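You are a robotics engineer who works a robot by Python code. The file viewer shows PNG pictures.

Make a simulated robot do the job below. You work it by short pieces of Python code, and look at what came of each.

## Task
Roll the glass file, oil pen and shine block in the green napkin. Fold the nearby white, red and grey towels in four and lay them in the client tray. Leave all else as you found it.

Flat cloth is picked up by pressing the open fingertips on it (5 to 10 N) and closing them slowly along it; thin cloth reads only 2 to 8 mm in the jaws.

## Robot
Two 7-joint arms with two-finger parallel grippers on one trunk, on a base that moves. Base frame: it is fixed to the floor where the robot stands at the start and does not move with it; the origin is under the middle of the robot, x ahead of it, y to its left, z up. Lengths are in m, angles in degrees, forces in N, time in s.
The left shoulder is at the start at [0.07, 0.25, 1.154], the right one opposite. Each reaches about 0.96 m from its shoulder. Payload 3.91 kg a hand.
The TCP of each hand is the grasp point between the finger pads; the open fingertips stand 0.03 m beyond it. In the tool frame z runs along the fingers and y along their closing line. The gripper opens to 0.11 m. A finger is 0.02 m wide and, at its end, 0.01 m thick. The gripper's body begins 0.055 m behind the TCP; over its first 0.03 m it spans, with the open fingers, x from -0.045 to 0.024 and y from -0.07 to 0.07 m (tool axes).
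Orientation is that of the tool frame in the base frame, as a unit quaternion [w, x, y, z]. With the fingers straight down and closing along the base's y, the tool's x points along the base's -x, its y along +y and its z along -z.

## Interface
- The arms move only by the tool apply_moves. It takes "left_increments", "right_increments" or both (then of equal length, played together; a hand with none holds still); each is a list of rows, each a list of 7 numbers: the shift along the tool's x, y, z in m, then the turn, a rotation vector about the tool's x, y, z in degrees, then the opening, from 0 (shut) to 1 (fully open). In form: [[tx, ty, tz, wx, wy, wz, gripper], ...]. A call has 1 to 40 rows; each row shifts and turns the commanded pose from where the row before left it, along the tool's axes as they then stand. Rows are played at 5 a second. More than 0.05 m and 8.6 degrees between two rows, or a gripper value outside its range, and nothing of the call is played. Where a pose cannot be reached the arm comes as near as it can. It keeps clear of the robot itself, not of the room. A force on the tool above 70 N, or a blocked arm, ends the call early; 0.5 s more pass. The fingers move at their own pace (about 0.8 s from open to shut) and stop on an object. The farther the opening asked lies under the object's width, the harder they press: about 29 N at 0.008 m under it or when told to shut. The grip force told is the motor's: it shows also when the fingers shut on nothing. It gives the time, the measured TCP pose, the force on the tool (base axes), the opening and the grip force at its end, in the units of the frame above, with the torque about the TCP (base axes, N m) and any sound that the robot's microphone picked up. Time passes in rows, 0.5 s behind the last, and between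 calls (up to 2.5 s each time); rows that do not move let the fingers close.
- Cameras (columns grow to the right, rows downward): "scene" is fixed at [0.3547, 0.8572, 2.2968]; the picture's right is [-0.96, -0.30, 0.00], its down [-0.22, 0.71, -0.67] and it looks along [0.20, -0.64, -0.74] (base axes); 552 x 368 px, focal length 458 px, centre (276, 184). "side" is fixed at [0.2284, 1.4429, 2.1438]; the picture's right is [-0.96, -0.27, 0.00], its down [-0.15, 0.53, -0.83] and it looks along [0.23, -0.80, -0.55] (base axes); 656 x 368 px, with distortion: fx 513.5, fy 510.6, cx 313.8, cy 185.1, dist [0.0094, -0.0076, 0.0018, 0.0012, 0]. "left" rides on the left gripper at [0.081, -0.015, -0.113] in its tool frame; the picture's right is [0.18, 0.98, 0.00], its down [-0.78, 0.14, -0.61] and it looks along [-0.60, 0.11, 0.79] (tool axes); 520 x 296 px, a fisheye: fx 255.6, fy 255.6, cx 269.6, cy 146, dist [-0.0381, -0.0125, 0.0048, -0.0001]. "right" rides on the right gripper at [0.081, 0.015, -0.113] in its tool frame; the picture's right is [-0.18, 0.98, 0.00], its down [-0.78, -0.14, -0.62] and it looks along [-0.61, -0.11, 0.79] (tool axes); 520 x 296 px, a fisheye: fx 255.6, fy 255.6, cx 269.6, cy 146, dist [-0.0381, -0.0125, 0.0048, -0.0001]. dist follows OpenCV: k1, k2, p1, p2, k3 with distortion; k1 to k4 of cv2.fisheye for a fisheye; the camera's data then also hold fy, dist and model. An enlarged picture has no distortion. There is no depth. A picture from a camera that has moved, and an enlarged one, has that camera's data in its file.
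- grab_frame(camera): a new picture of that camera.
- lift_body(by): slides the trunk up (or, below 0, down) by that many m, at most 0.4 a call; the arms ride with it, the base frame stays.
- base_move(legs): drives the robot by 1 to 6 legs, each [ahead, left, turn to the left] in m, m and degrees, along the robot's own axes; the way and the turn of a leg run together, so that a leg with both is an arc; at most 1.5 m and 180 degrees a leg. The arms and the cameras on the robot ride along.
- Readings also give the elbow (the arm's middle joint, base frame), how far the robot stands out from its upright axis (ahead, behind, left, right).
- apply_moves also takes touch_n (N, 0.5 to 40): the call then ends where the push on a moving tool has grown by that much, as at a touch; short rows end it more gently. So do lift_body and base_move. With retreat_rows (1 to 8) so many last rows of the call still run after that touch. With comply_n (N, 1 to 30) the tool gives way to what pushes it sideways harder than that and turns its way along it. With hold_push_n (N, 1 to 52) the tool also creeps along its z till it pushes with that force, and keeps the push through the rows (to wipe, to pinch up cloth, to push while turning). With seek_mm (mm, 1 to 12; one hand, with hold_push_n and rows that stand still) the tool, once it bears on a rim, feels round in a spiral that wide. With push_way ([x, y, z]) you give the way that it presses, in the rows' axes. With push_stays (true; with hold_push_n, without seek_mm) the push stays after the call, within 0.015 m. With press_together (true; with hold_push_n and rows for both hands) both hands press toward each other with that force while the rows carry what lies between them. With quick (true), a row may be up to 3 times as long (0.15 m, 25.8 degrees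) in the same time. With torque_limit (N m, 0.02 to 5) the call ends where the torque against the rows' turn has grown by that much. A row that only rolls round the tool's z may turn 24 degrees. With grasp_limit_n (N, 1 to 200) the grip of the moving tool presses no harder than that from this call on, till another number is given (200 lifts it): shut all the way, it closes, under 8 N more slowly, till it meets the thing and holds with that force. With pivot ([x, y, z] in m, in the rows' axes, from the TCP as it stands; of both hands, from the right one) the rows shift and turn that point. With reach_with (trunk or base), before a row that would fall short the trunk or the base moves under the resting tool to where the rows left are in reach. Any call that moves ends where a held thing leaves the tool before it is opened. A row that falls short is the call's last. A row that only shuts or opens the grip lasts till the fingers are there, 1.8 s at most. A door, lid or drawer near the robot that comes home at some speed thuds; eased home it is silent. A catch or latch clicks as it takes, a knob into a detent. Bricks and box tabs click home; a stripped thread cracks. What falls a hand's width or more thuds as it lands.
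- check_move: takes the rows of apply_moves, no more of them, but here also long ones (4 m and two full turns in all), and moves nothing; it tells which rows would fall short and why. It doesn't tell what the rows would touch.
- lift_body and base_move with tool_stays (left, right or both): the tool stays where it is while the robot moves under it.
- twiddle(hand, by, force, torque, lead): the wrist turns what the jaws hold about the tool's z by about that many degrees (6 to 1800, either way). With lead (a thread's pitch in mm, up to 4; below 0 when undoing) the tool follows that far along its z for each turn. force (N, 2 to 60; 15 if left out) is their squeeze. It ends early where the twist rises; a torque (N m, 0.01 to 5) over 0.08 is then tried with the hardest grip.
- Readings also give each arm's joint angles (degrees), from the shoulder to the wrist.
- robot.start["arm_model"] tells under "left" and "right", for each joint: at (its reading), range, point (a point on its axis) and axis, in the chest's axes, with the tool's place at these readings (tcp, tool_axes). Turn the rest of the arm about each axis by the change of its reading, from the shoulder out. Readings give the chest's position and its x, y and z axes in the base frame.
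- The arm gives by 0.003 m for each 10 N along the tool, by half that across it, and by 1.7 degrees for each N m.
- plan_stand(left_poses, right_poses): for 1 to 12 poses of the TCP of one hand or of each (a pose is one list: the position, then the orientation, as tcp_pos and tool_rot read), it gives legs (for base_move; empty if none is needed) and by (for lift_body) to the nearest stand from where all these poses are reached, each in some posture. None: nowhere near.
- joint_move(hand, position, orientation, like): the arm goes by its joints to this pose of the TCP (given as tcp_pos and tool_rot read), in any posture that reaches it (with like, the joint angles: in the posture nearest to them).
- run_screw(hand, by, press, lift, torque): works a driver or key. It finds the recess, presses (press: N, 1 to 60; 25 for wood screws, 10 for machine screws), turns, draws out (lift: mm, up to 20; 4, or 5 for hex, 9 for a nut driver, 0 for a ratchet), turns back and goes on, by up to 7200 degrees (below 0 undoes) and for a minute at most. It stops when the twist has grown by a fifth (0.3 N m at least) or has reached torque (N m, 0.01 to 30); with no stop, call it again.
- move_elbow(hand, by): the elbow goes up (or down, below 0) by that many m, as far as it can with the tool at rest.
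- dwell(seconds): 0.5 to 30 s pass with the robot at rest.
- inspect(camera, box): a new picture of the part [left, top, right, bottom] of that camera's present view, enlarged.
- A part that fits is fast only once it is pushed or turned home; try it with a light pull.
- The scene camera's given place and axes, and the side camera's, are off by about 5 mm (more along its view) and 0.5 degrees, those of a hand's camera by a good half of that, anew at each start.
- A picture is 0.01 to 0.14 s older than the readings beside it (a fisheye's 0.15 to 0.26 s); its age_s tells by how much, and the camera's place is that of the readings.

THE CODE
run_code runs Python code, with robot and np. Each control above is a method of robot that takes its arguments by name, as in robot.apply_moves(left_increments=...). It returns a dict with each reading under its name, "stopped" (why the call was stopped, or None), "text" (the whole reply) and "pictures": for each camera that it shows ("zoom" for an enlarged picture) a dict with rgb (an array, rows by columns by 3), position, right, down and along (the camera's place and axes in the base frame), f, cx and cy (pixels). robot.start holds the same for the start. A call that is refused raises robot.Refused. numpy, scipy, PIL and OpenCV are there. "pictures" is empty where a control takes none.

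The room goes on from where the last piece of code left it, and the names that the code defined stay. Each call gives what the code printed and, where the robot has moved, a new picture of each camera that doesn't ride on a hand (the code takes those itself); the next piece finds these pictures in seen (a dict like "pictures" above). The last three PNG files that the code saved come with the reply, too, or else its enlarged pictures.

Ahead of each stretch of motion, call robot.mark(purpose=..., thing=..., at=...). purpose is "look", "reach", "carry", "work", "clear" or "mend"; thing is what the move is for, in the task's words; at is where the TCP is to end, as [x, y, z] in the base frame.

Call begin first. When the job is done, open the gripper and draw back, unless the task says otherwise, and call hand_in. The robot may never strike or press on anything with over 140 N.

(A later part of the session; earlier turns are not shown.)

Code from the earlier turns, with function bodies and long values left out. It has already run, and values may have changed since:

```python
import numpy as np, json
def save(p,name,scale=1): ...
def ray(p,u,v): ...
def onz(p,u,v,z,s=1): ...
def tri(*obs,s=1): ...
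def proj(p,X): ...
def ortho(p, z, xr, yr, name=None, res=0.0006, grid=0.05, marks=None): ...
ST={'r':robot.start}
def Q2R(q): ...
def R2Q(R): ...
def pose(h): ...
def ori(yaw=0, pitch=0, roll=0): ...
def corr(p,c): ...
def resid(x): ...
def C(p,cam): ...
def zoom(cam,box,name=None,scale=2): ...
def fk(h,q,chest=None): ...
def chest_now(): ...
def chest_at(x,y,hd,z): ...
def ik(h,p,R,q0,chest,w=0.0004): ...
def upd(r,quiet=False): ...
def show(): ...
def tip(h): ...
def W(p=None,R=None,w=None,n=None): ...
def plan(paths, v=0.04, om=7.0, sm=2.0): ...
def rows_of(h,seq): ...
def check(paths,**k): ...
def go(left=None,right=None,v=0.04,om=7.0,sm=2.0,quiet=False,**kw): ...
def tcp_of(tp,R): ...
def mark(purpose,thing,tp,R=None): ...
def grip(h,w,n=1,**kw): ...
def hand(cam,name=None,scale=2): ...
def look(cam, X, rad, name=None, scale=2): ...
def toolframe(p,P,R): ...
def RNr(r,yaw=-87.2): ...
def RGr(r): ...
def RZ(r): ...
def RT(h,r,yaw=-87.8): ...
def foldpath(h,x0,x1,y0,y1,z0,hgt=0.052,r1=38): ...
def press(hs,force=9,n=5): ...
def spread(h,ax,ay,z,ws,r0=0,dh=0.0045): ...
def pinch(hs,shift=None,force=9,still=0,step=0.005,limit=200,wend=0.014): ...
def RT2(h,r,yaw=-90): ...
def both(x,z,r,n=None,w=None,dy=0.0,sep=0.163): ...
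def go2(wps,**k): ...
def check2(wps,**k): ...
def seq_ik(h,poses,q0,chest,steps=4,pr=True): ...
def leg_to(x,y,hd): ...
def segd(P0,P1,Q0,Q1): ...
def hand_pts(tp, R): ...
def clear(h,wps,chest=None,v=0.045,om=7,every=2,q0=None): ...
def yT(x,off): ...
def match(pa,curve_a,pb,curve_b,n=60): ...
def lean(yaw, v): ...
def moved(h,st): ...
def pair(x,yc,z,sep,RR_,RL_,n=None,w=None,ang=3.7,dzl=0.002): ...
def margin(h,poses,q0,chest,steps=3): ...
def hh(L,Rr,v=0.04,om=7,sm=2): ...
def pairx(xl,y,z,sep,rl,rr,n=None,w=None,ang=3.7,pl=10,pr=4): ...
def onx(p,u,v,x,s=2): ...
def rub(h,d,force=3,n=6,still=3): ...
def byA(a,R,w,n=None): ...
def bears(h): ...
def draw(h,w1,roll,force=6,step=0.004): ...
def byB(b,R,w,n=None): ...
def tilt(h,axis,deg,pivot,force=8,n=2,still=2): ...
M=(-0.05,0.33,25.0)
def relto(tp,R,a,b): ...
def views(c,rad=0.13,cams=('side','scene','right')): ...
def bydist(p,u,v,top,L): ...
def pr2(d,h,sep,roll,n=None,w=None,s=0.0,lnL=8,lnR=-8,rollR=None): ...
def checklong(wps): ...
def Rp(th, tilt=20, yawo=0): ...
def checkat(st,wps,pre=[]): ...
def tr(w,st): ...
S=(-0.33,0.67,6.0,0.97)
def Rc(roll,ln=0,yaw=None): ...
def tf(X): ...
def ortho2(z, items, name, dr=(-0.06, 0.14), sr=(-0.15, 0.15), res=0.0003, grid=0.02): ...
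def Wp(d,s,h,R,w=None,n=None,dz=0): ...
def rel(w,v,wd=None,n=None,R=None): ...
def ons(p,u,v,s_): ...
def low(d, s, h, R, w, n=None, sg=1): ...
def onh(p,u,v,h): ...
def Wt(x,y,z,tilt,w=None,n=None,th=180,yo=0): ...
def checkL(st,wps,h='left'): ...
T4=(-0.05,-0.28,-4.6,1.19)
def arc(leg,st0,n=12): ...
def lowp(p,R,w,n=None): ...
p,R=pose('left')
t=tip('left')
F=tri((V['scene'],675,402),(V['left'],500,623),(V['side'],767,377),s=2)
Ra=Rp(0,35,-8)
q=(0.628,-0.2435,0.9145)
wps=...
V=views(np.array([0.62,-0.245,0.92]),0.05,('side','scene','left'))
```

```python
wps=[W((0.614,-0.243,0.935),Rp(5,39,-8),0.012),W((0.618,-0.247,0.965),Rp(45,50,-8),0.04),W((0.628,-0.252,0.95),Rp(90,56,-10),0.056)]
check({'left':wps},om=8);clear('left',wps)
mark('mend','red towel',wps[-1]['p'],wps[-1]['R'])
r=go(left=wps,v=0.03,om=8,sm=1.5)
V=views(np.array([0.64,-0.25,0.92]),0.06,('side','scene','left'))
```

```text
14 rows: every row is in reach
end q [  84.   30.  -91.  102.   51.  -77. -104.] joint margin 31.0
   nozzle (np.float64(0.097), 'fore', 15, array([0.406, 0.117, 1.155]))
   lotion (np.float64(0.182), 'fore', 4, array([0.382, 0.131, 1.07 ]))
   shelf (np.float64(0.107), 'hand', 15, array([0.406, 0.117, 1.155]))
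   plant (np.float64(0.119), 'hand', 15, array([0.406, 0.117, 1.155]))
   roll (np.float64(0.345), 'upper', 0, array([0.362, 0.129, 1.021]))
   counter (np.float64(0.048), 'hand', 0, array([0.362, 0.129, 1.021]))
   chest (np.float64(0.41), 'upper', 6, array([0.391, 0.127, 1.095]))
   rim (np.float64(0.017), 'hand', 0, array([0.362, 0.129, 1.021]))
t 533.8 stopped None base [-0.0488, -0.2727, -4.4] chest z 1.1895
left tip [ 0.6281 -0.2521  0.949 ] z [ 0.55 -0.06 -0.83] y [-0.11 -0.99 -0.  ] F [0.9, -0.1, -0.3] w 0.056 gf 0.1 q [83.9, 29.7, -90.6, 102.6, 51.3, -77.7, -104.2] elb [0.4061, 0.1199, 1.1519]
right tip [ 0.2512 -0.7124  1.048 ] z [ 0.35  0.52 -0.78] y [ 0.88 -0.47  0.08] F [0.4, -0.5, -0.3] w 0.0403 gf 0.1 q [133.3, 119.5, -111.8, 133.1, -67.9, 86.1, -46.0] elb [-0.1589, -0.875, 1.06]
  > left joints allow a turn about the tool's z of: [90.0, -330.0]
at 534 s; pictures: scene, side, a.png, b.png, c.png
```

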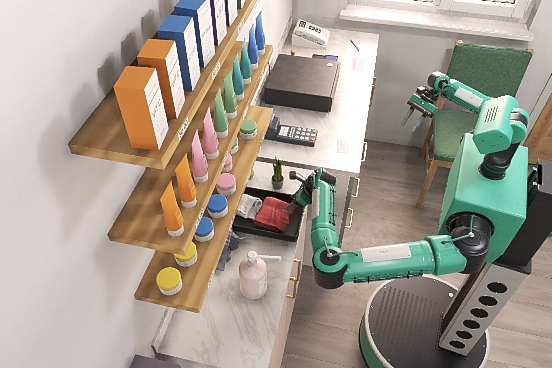

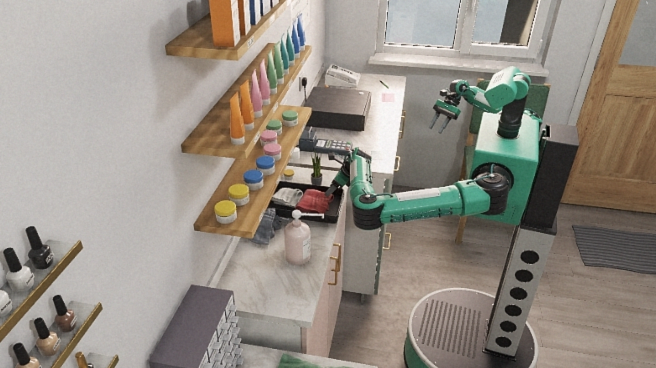

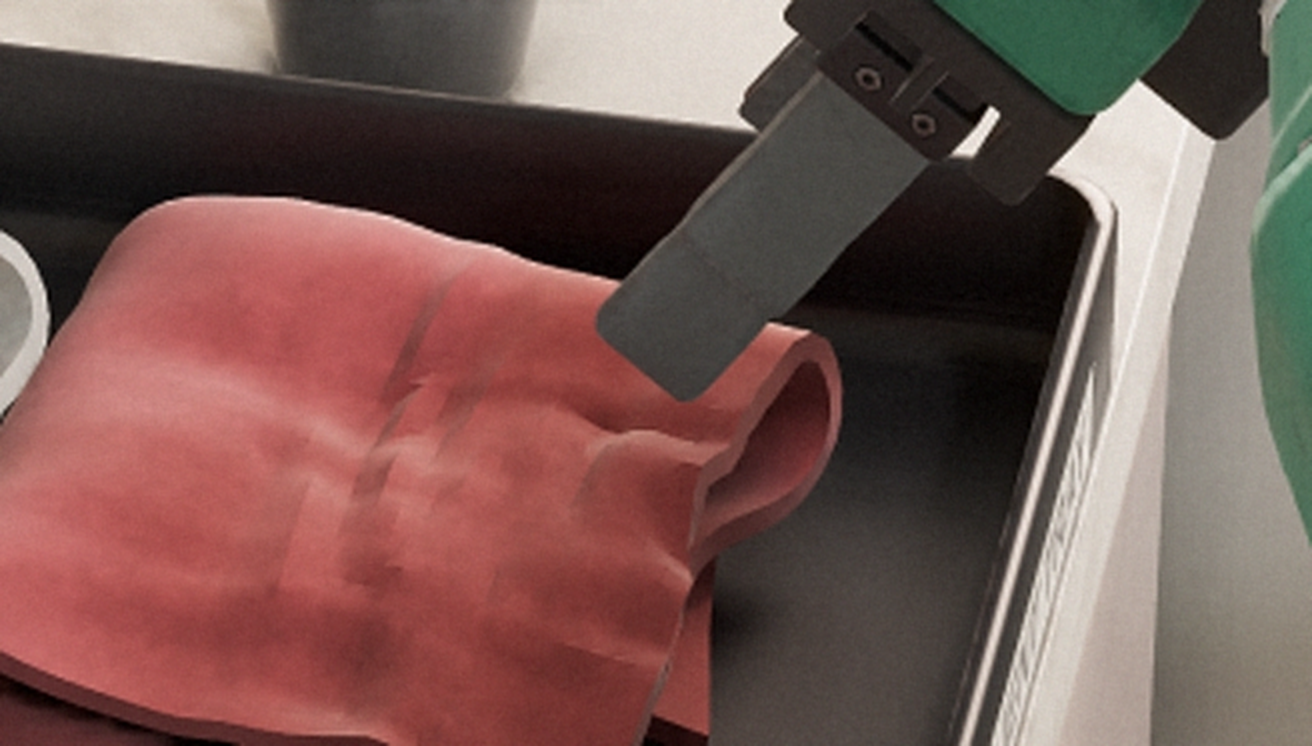

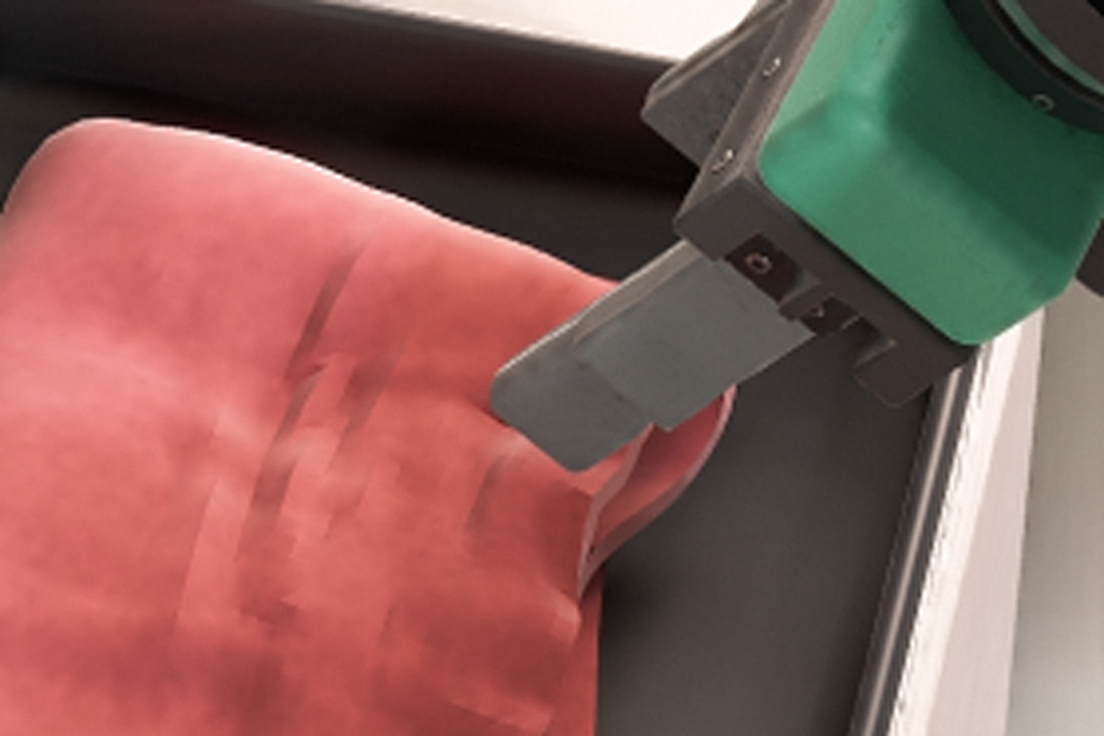

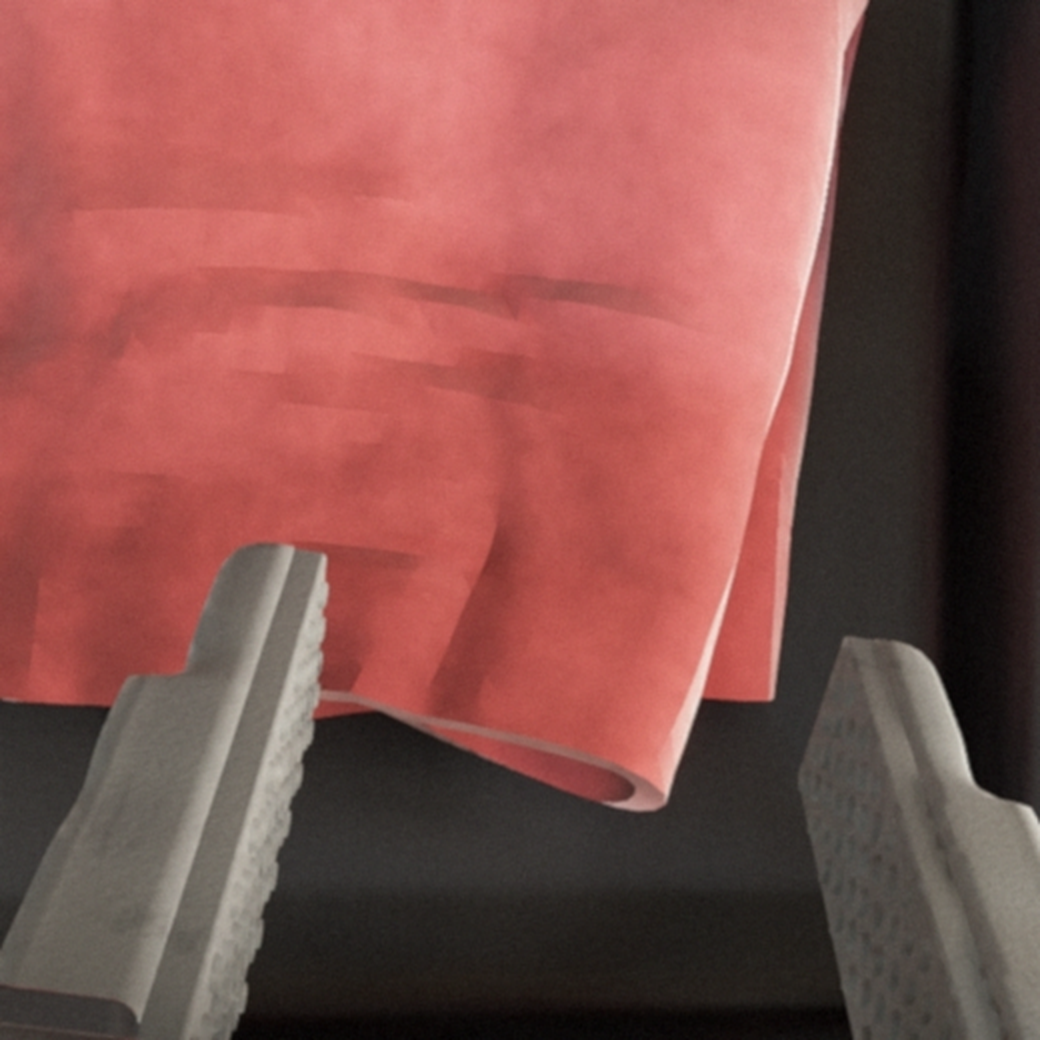

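```python
match(V['side'],[(700,462),(745,415),(775,365),(805,330),(830,345),(843,390),(830,450)],V['left'],[(320,692),(400,712),(500,733),(580,752),(640,775),(668,798),(650,811),(600,802)]);
print('bottom fold',onz(V['left'],775,698,0.90,2),'side of tube',[onz(V['left'],u,v,0.921,2) for u,v in ((700,700),(735,570),(765,440))])
```

```text
(700, 462) [320. 692.] (array([ 0.6258, -0.2228,  0.926 ]), [0.0024, 0.0024])
(745, 415) [356. 701.] (array([ 0.6224, -0.2281,  0.9324]), [0.0, 0.0])
(775, 365) [443. 721.] (array([ 0.6203, -0.2388,  0.9354]), [0.0, 0.0])
(805, 330) [538. 742.] (array([ 0.6182, -0.2505,  0.9347]), [0.0, 0.0])
(830, 345) [603. 761.] (array([ 0.6161, -0.2596,  0.9261]), [0.0, 0.0])
(843, 390) [630. 771.] (array([ 0.6148, -0.265 ,  0.9138]), [0.0001, 0.0001])
(830, 450) [603. 761.] (array([ 0.6161, -0.2623,  0.9035]), [0.0001, 0.0001])
bottom fold [ 0.6262 -0.2882  0.9   ] side of tube [array([ 0.6247, -0.2729,  0.921 ]), array([ 0.642 , -0.2768,  0.921 ]), array([ 0.6591, -0.28  ,  0.921 ])]
at 534 s; pictures: none, as the robot has not moved
```

```python
Ra=Rp(90,58,-10)
wps=[W((0.636,-0.256,0.932),Ra,0.06),W((0.643,-0.256,0.9155),Ra,0.058,2),W((0.643,-0.251,0.9155),Ra,0.03,3)]
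mark('reach','red towel',wps[-1]['p'],Ra)
r=go(left=wps,v=0.025,sm=1,quiet=True)
r=grip('left',0)
V=views(np.array([0.64,-0.25,0.92]),0.06,('side','scene','left'))
```

```text
t 540.9 stopped None base [-0.0488, -0.2727, -4.4] chest z 1.1893
left tip [ 0.643  -0.2515  0.9164] z [ 0.53 -0.05 -0.85] y [-0.11 -0.99 -0.  ] F [1.1, 0.0, 0.3] w 0.0046 gf 9.1 q [82.4, 28.5, -92.7, 98.2, 51.1, -74.4, -105.3] elb [0.4079, 0.1119, 1.1409]
right tip [ 0.2512 -0.7124  1.0481] z [ 0.35  0.52 -0.78] y [ 0.88 -0.47  0.08] F [0.3, -0.2, -0.1] w 0.0403 gf 0.0 q [133.3, 119.4, -111.8, 133.1, -67.9, 86.1, -46.0] elb [-0.1589, -0.875, 1.06]
  > left joints allow a turn about the tool's z of: [90.0, -340.0]
at 541 s; pictures: scene, side, a.png, b.png, c.png
```

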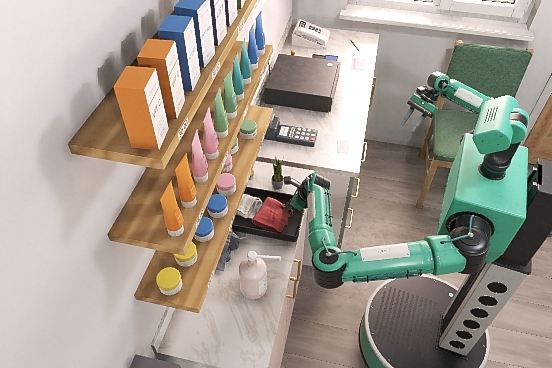

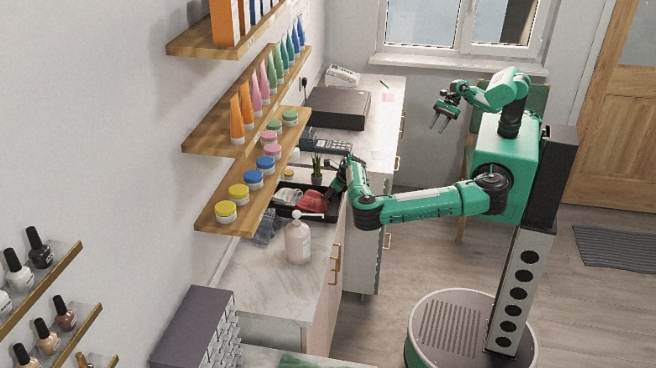

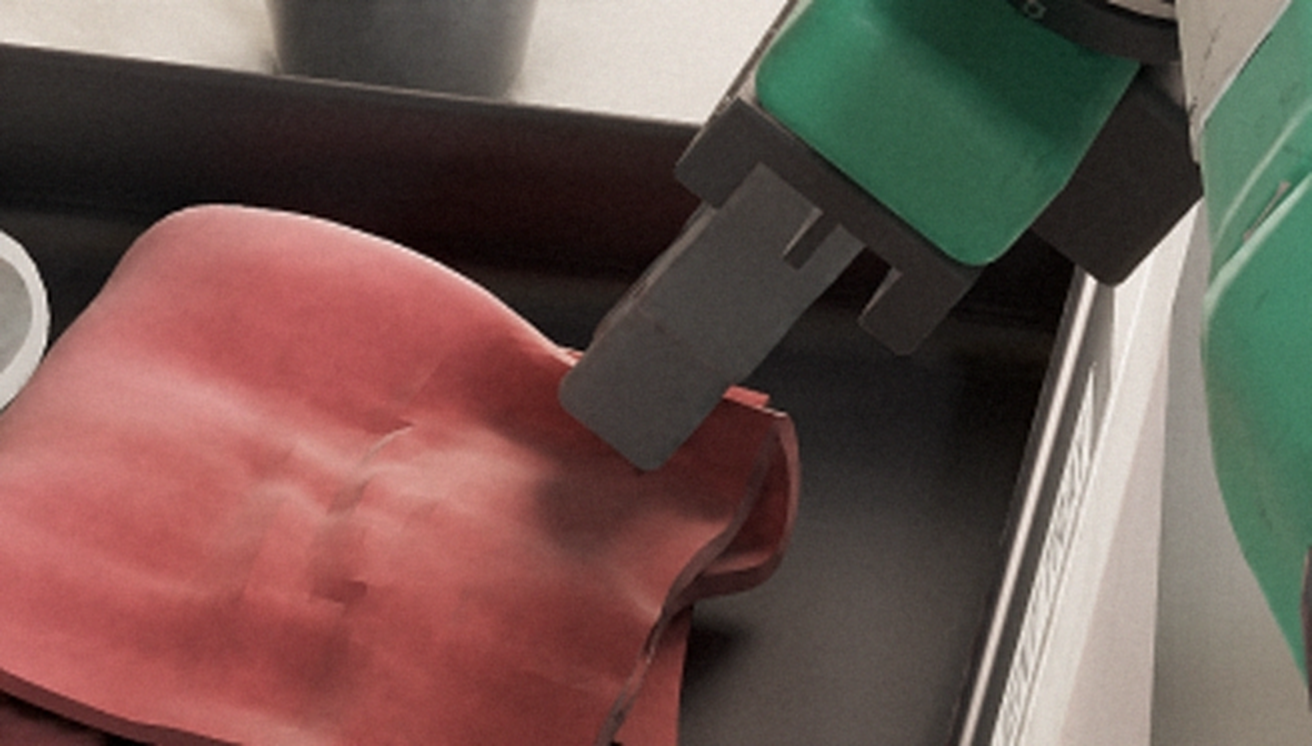

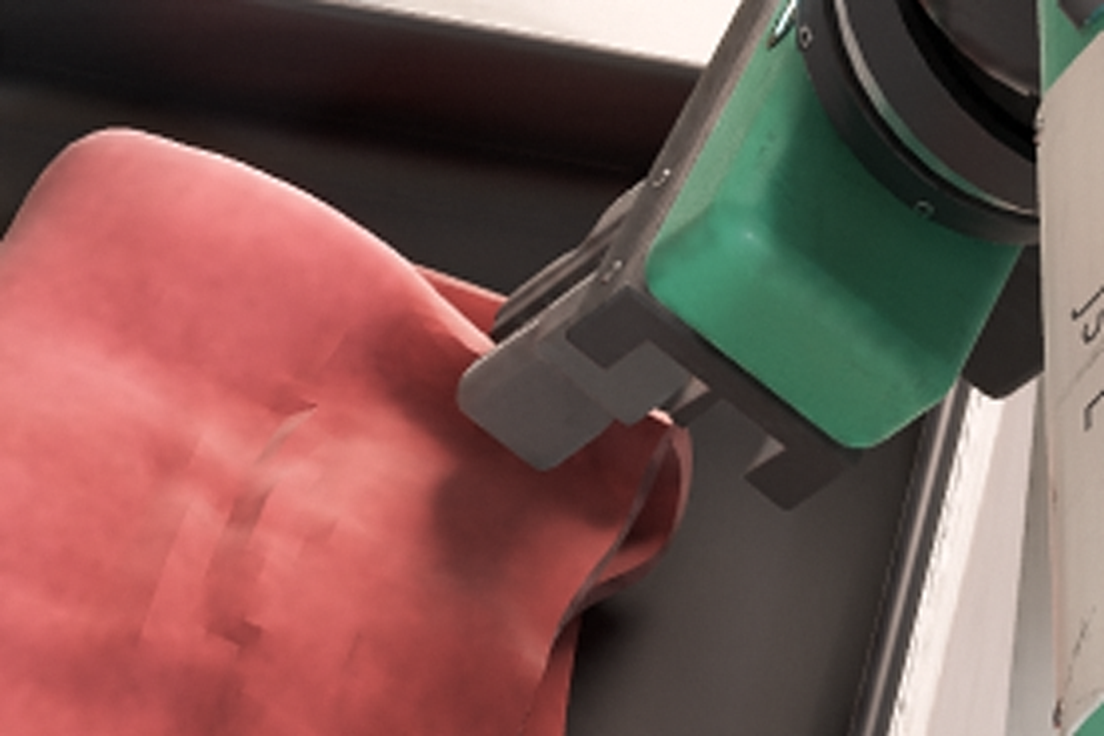

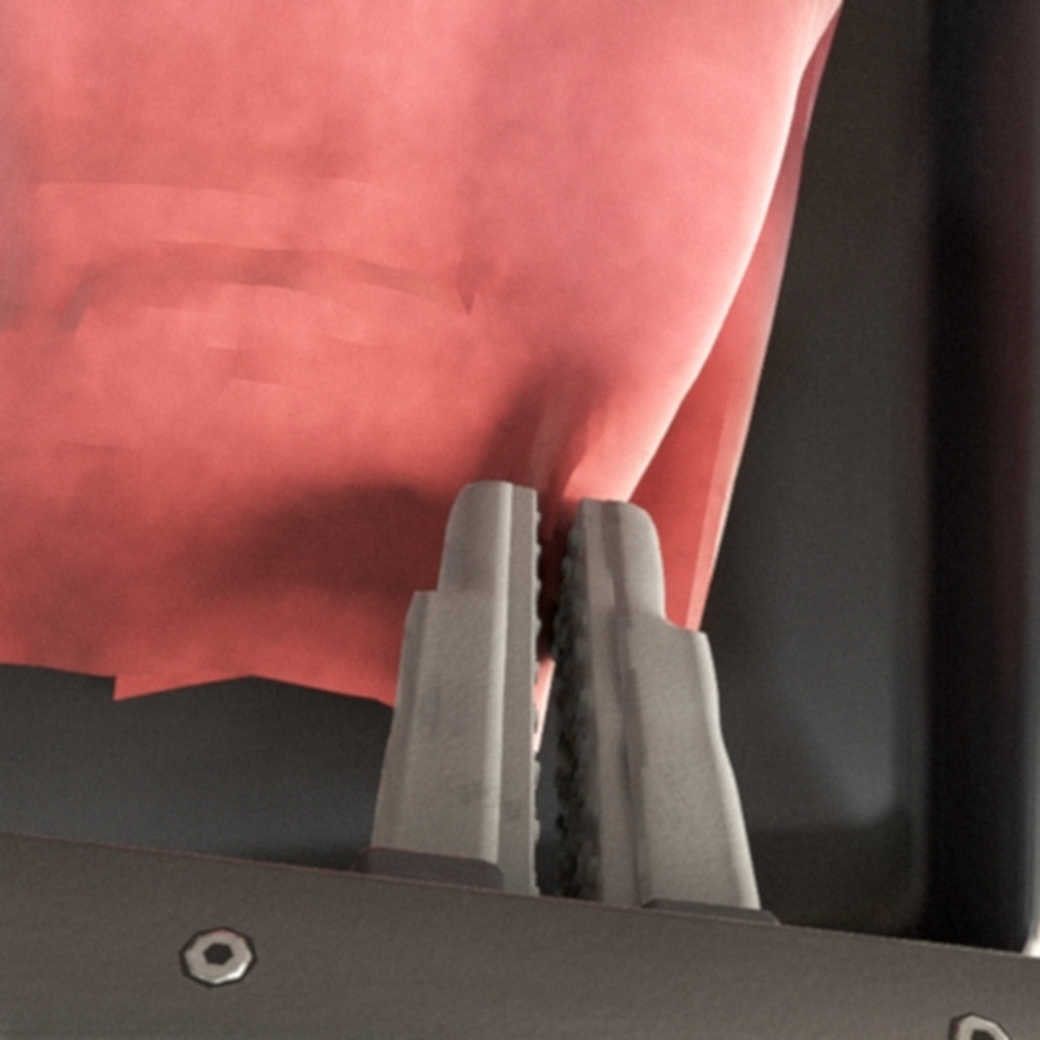

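```python
print(r['text'][-500:])
wps=[W((0.645,-0.25,0.96),Rp(90,60,-10)),W((0.635,-0.245,1.10),Rp(60,66,-10)),W((0.59,-0.25,1.21),Rp(25,72,-12))]
check({'left':wps});clear('left',wps)
```

```text
05, 0.01, 0.04]
right_gripper_width: 0.0403
right_gripper_force: 0.0
right_joint angles: [133.3, 119.4, -111.8, 133.1, -67.9, 86.1, -46.0]
right_elbow: [-0.1589, -0.875, 1.06]
left joints allow a turn about the tool's z of: [90.0, -340.0]
trunk travel left (down, up): [-0.625, 0.315]
robot x, y, heading: [-0.0488, -0.2727, -4.4]
stands out: [0.7, 0.29, 0.49, 0.68]
chest position: [-0.0501, -0.2761, 1.1893]
chest axes: [[0.9966, -0.0825, -0.0027], [0.0825, 0.9966, 0.0013], [0.0026, -0.0015, 1.0]]
13 rows: every row is in reach
end q [ 102.   24.  -71.   90.   84. -105.  -54.] joint margin 10.0
   nozzle (np.float64(0.089), 'fore', 0, array([0.409, 0.11 , 1.147]))
   lotion (np.float64(0.177), 'fore', 0, array([0.409, 0.11 , 1.147]))
   shelf (np.float64(0.058), 'hand', 4, array([0.413, 0.106, 1.197]))
   plant (np.float64(0.096), 'hand', 0, array([0.409, 0.11 , 1.147]))
   roll (np.float64(0.439), 'upper', 0, array([0.409, 0.11 , 1.147]))
   counter (np.float64(0.066), 'hand', 0, array([0.409, 0.11 , 1.147]))
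   chest (np.float64(0.422), 'upper', 0, array([0.409, 0.11 , 1.147]))
   rim (np.float64(0.047), 'hand', 0, array([0.409, 0.11 , 1.147]))
at 541 s; pictures: scene, side
```

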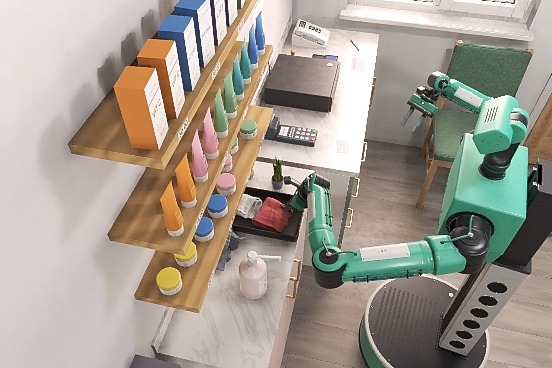

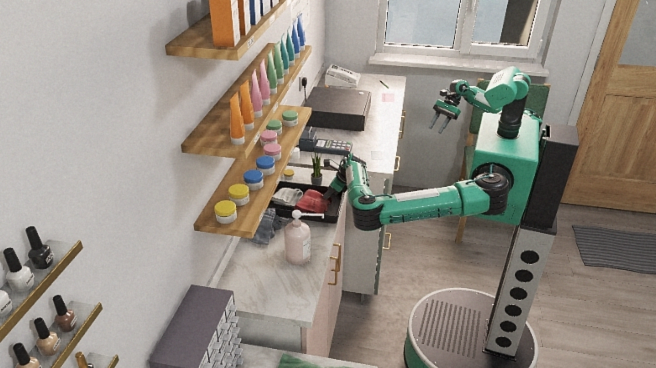

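```python
M4=(*M,1.19)
hang=tr(W((0.455,0.30,1.19),ori(-80,18,12)),M4);print(hang['p'],hang['R'].as_matrix().round(2))
wps=[W((0.645,-0.25,0.96),Rp(90,60,-10)),W((0.635,-0.25,1.10),Rp(55,66,-10)),W((0.585,-0.28,1.205),Rp(15,70,-15)),W((0.47,-0.40,1.21),ori(-103,14,16)),hang]
check({'left':wps});clear('left',wps);hh(wps,[W()])
```

```text
[ 0.3764 -0.5467  1.1893] [[ 0.32  0.94  0.1 ]
 [ 0.9  -0.26 -0.35]
 [-0.31  0.2  -0.93]]
22 rows: every row is in reach
end q [ 98.  -7. -67.  89.  88. -93.  -6.] joint margin 11.0
   nozzle (np.float64(0.089), 'fore', 0, array([0.409, 0.11 , 1.147]))
   lotion (np.float64(0.177), 'fore', 0, array([0.409, 0.11 , 1.147]))
   shelf (np.float64(0.058), 'hand', 4, array([0.414, 0.103, 1.192]))
   plant (np.float64(0.097), 'hand', 0, array([0.409, 0.11 , 1.147]))
   roll (np.float64(0.439), 'upper', 0, array([0.409, 0.11 , 1.147]))
   counter (np.float64(0.067), 'hand', 0, array([0.409, 0.11 , 1.147]))
   chest (np.float64(0.422), 'upper', 0, array([0.409, 0.11 , 1.147]))
   rim (np.float64(0.048), 'hand', 0, array([0.409, 0.11 , 1.147]))
hand-hand clearance (np.float64(0.178), 21)
at 541 s; pictures: scene, side
```

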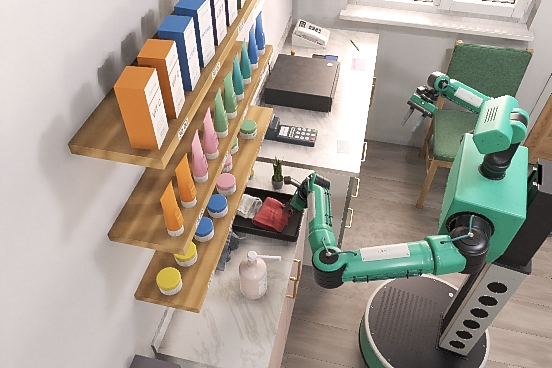

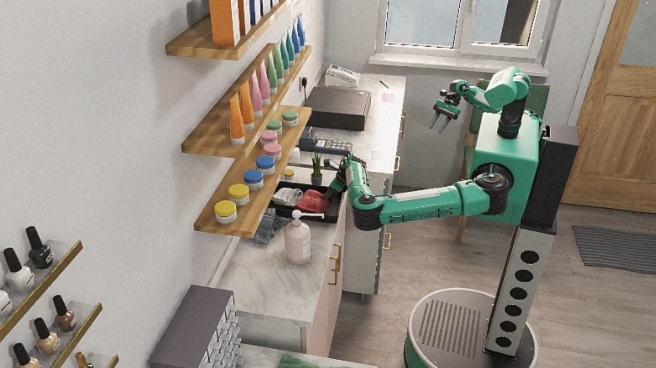

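```python
mark('carry','red towel',wps[2]['p'],wps[2]['R'])
r=go(left=wps[:3],v=0.03,om=7)
V=views(np.array([0.62,-0.26,1.05]),0.2,('side','scene'))
```

```text
t 544.2 stopped None base [-0.0488, -0.2727, -4.4] chest z 1.1888
left tip [ 0.5864 -0.2783  1.2054] z [ 0.33 -0.07 -0.94] y [ 0.84 -0.43  0.33] F [0.7, 0.1, -0.3] w 0.0043 gf 8.7 q [102.6, 22.0, -73.2, 90.5, 84.1, -101.7, -43.9] elb [0.415, 0.07, 1.277]
right tip [ 0.2514 -0.7123  1.0481] z [ 0.35  0.51 -0.78] y [ 0.88 -0.47  0.08] F [0.2, -0.2, 0.0] w 0.0403 gf 0.1 q [133.1, 119.4, -111.6, 133.1, -67.8, 86.0, -46.0] elb [-0.159, -0.8749, 1.0612]
  > left joints allow a turn about the tool's z of: [120.0, -220.0]
at 546 s; pictures: scene, side, a.png, b.png
```

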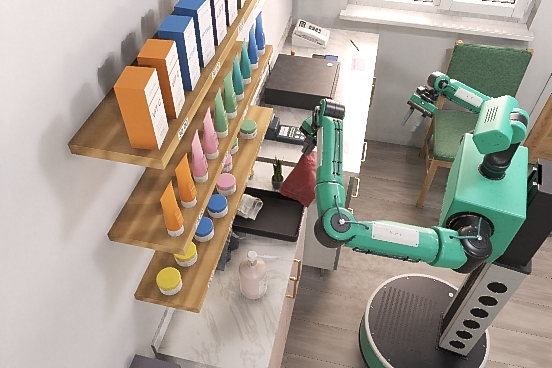

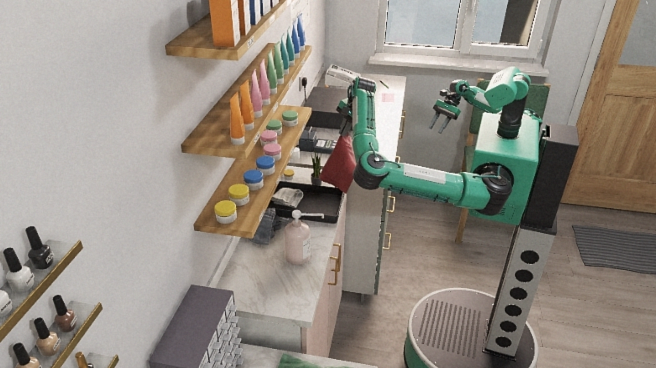

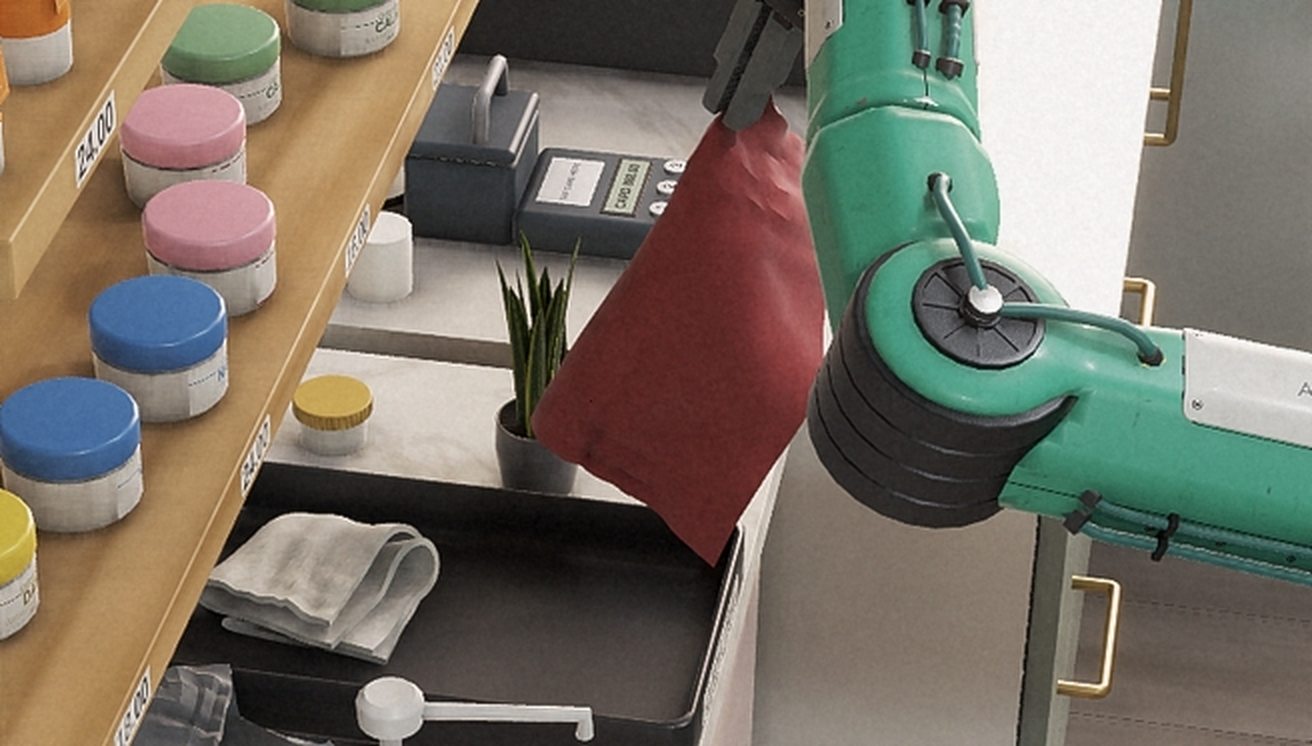

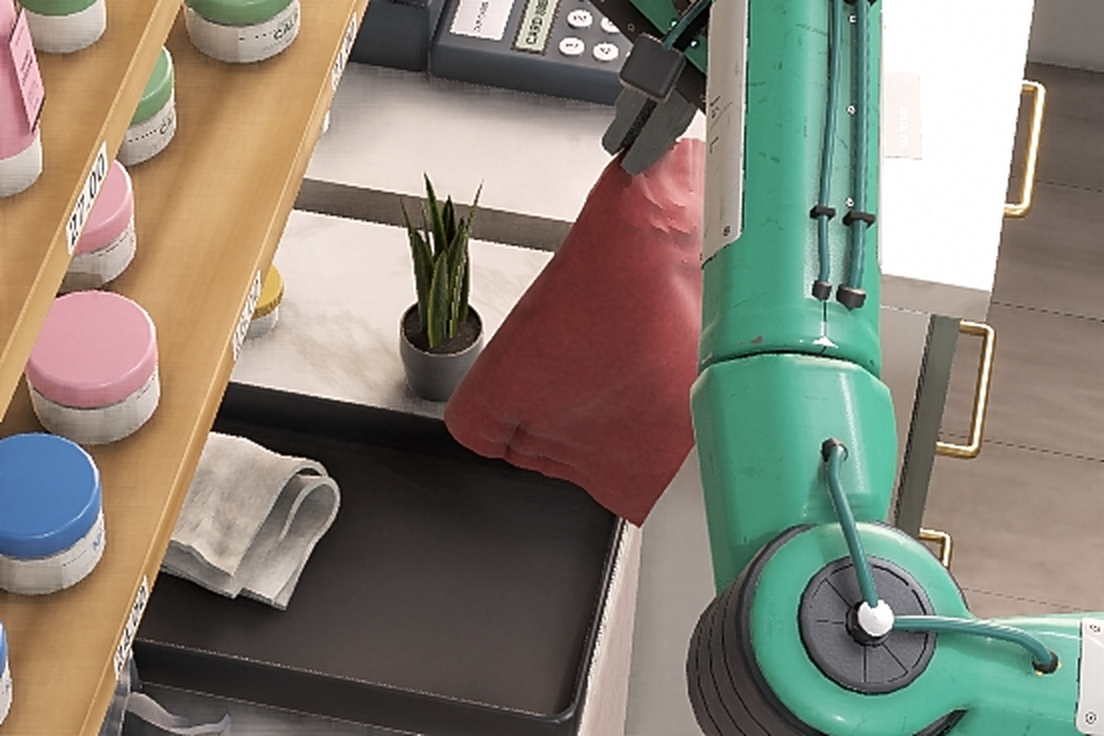

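```python
mark('carry','red towel',(0.455,0.30,1.19),ori(-80,18,12))
r=go(left=wps[3:],v=0.03,om=6,quiet=True);print(r['left_gripper_width'],r['stopped'])
if r['left_gripper_width']>0.002 and not r['stopped']:
    r=robot.base_move(legs=[leg_to(*M)]);upd(r)
here=ST['r']['robot x, y, heading']
V=views(np.array([0.45,0.27,1.06]),0.19,('side','scene','right'))
```

```text
0.0043 None
t 553.5 stopped None base [-0.0487, 0.3255, 24.5] chest z 1.1892
left tip [0.4598 0.2975 1.1897] z [ 0.25 -0.27 -0.93] y [0.95 0.23 0.19] F [0.8, 0.3, 0.0] w 0.0042 gf 8.2 q [100.0, -6.3, -68.5, 89.5, 90.1, -90.9, -5.0] elb [0.2909, 0.6871, 1.2648]
right tip [0.4303 0.0921 1.0479] z [ 0.06  0.62 -0.78] y [1.   0.01 0.08] F [0.4, -0.1, 0.1] w 0.0403 gf 0.0 q [133.1, 119.3, -111.6, 133.3, -67.9, 85.9, -45.8] elb [0.151, -0.25, 1.0612]
at 556 s; pictures: scene, side, a.png, b.png, c.png
```

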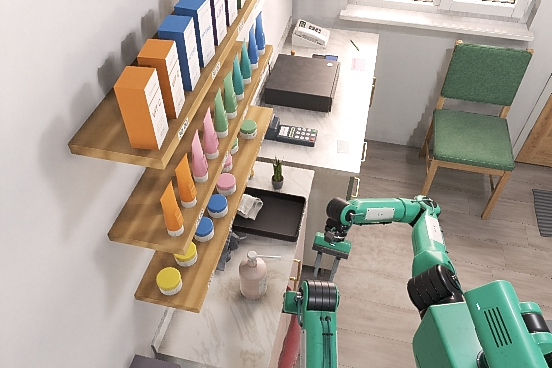

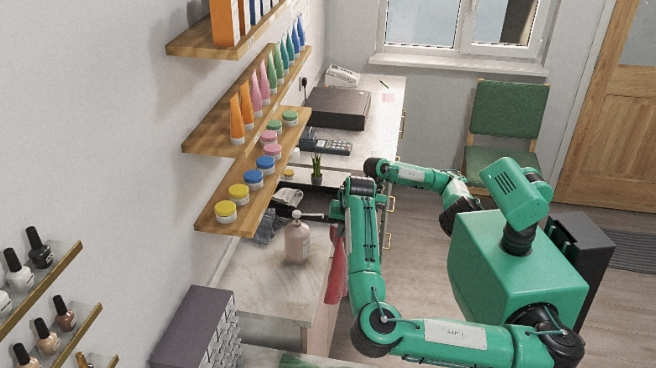

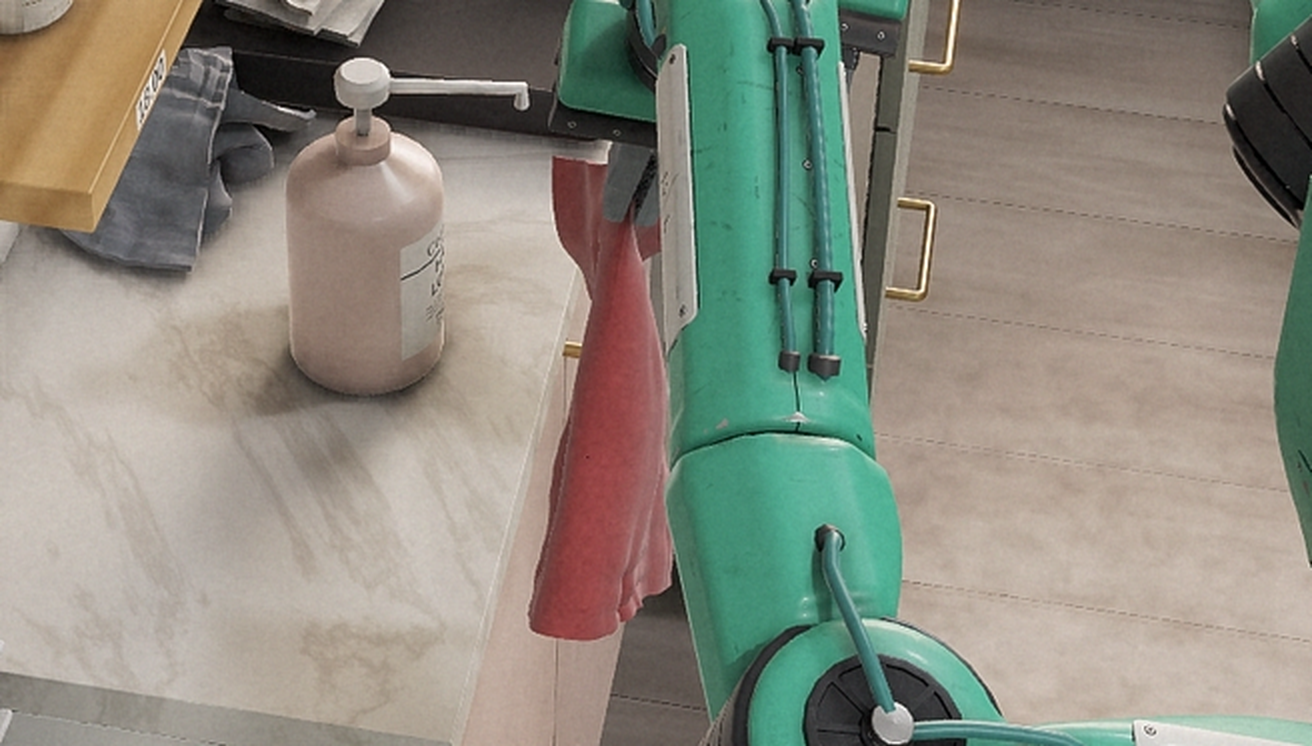

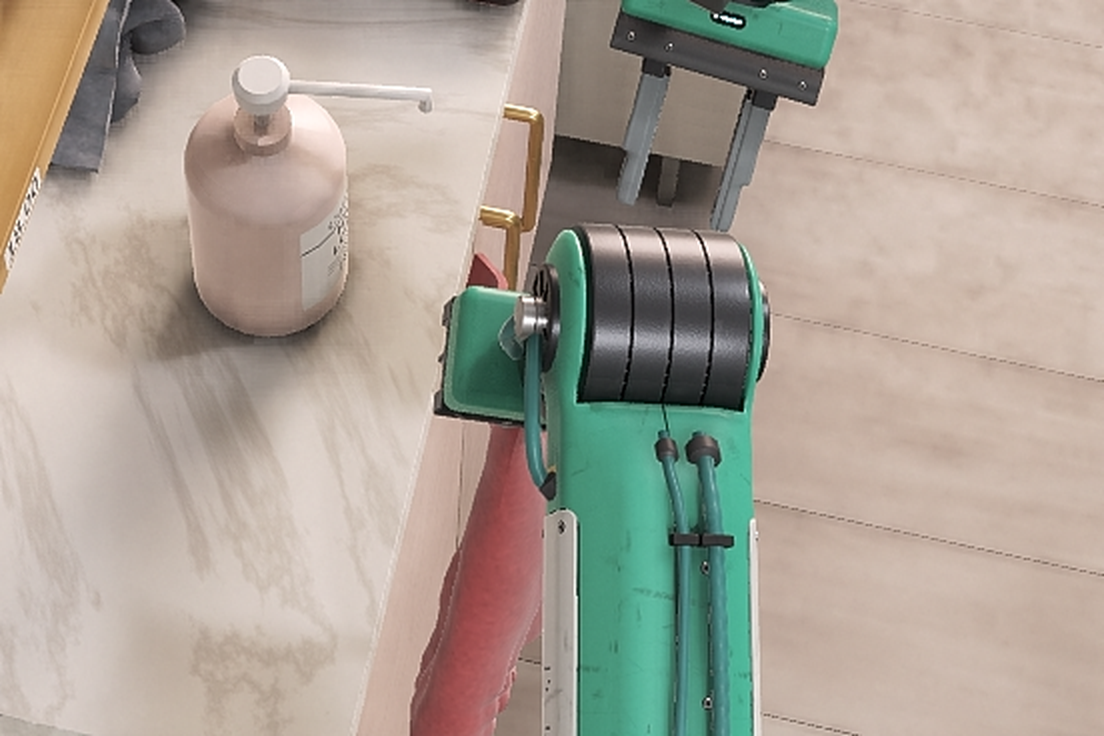

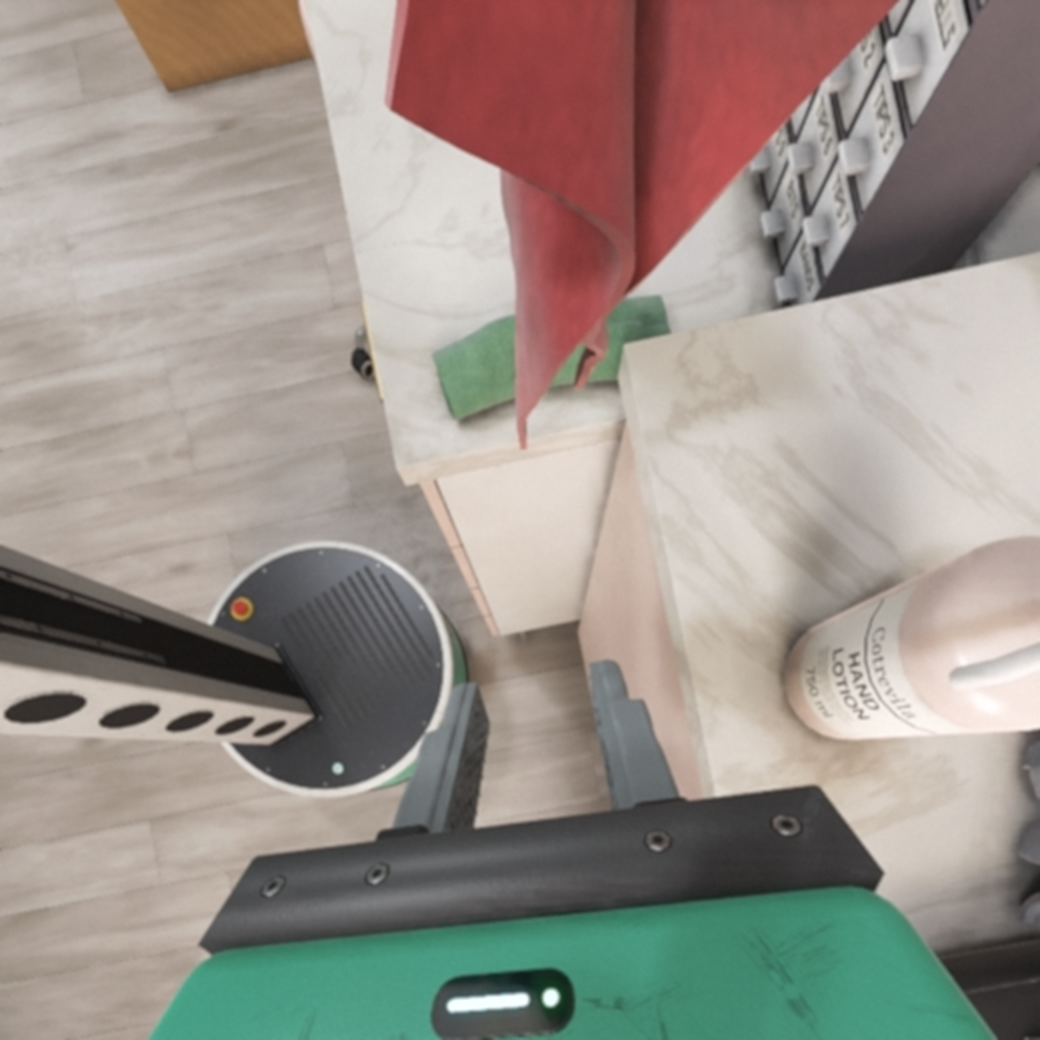

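```python
V['rightF']=hand('right','a.png',2);V['leftF']=hand('left','b.png',2)
```

```text
at 558 s; pictures: a.png, b.png
```

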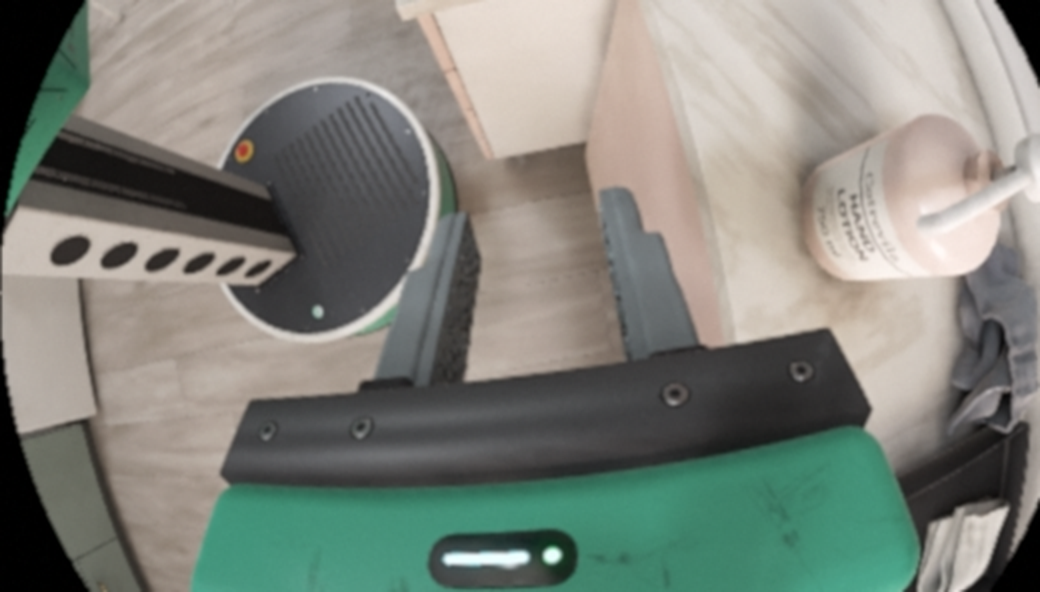

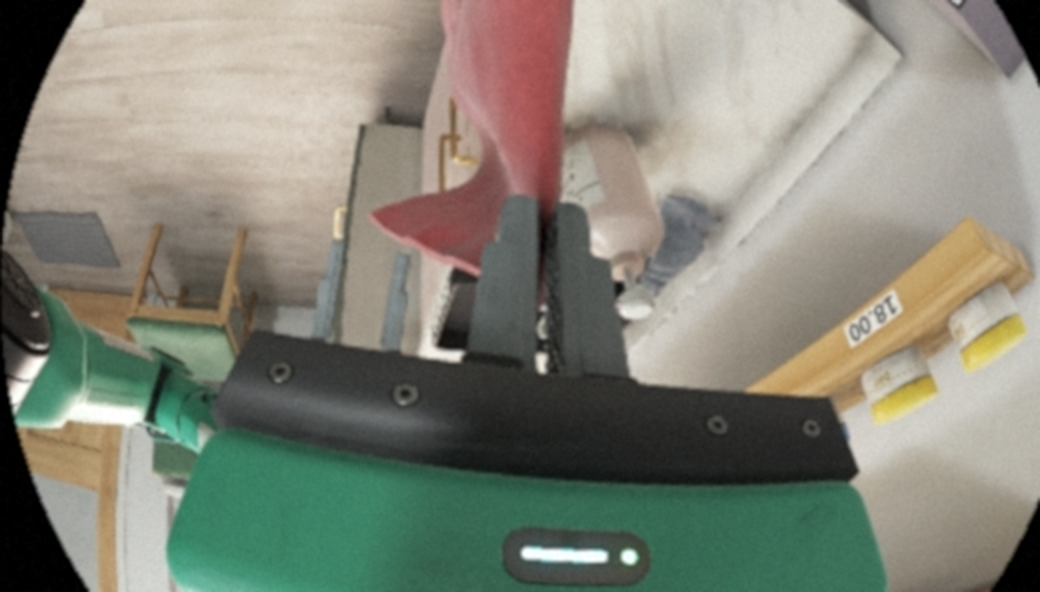

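```python
cB=tri((V['right'],388,106),(V['leftF'],372,215),s=2);print('B',cB)
print('A',tri((V['scene'],478,252),(V['side'],556,150),s=2))
print('B edge down');match(V['right'],[(440,138),(500,167),(560,200),(610,235)],V['leftF'],[(372,212),(420,197),(460,187),(478,170),(483,150),(478,125)]);
print('B edge up');match(V['right'],[(392,60),(398,10)],V['leftF'],[(372,218),(395,238),(430,255),(478,276)]);
V['right2']=zoom('right',[150,0,370,60],'a.png',2)
V['left2']=zoom('left',[130,0,330,200],'b.png',2)
print(tip('left'))
```

```text
B (array([0.4142, 0.2095, 1.1205]), [0.0001, 0.0001])
A (array([0.5186, 0.1964, 1.1353]), [0.0059, 0.0059])
B edge down
(440, 138) [390. 206.] (array([0.4236, 0.2106, 1.1138]), [0.0001, 0.0001])
(500, 167) [417. 198.] (array([0.4371, 0.212 , 1.1065]), [0.0002, 0.0002])
(560, 200) [443. 191.] (array([0.4521, 0.2121, 1.0982]), [0.0001, 0.0001])
(610, 235) [482. 147.] (array([0.4706, 0.2291, 1.0744]), [0.0, 0.0])
B edge up
(392, 60) [377. 222.] (array([0.417 , 0.2105, 1.1257]), [0.0, 0.0])
(398, 10) [383. 227.] (array([0.4201, 0.2123, 1.1302]), [0.0, 0.0])
[0.4598 0.2975 1.1897]
at 558 s; pictures: a.png, b.png
```

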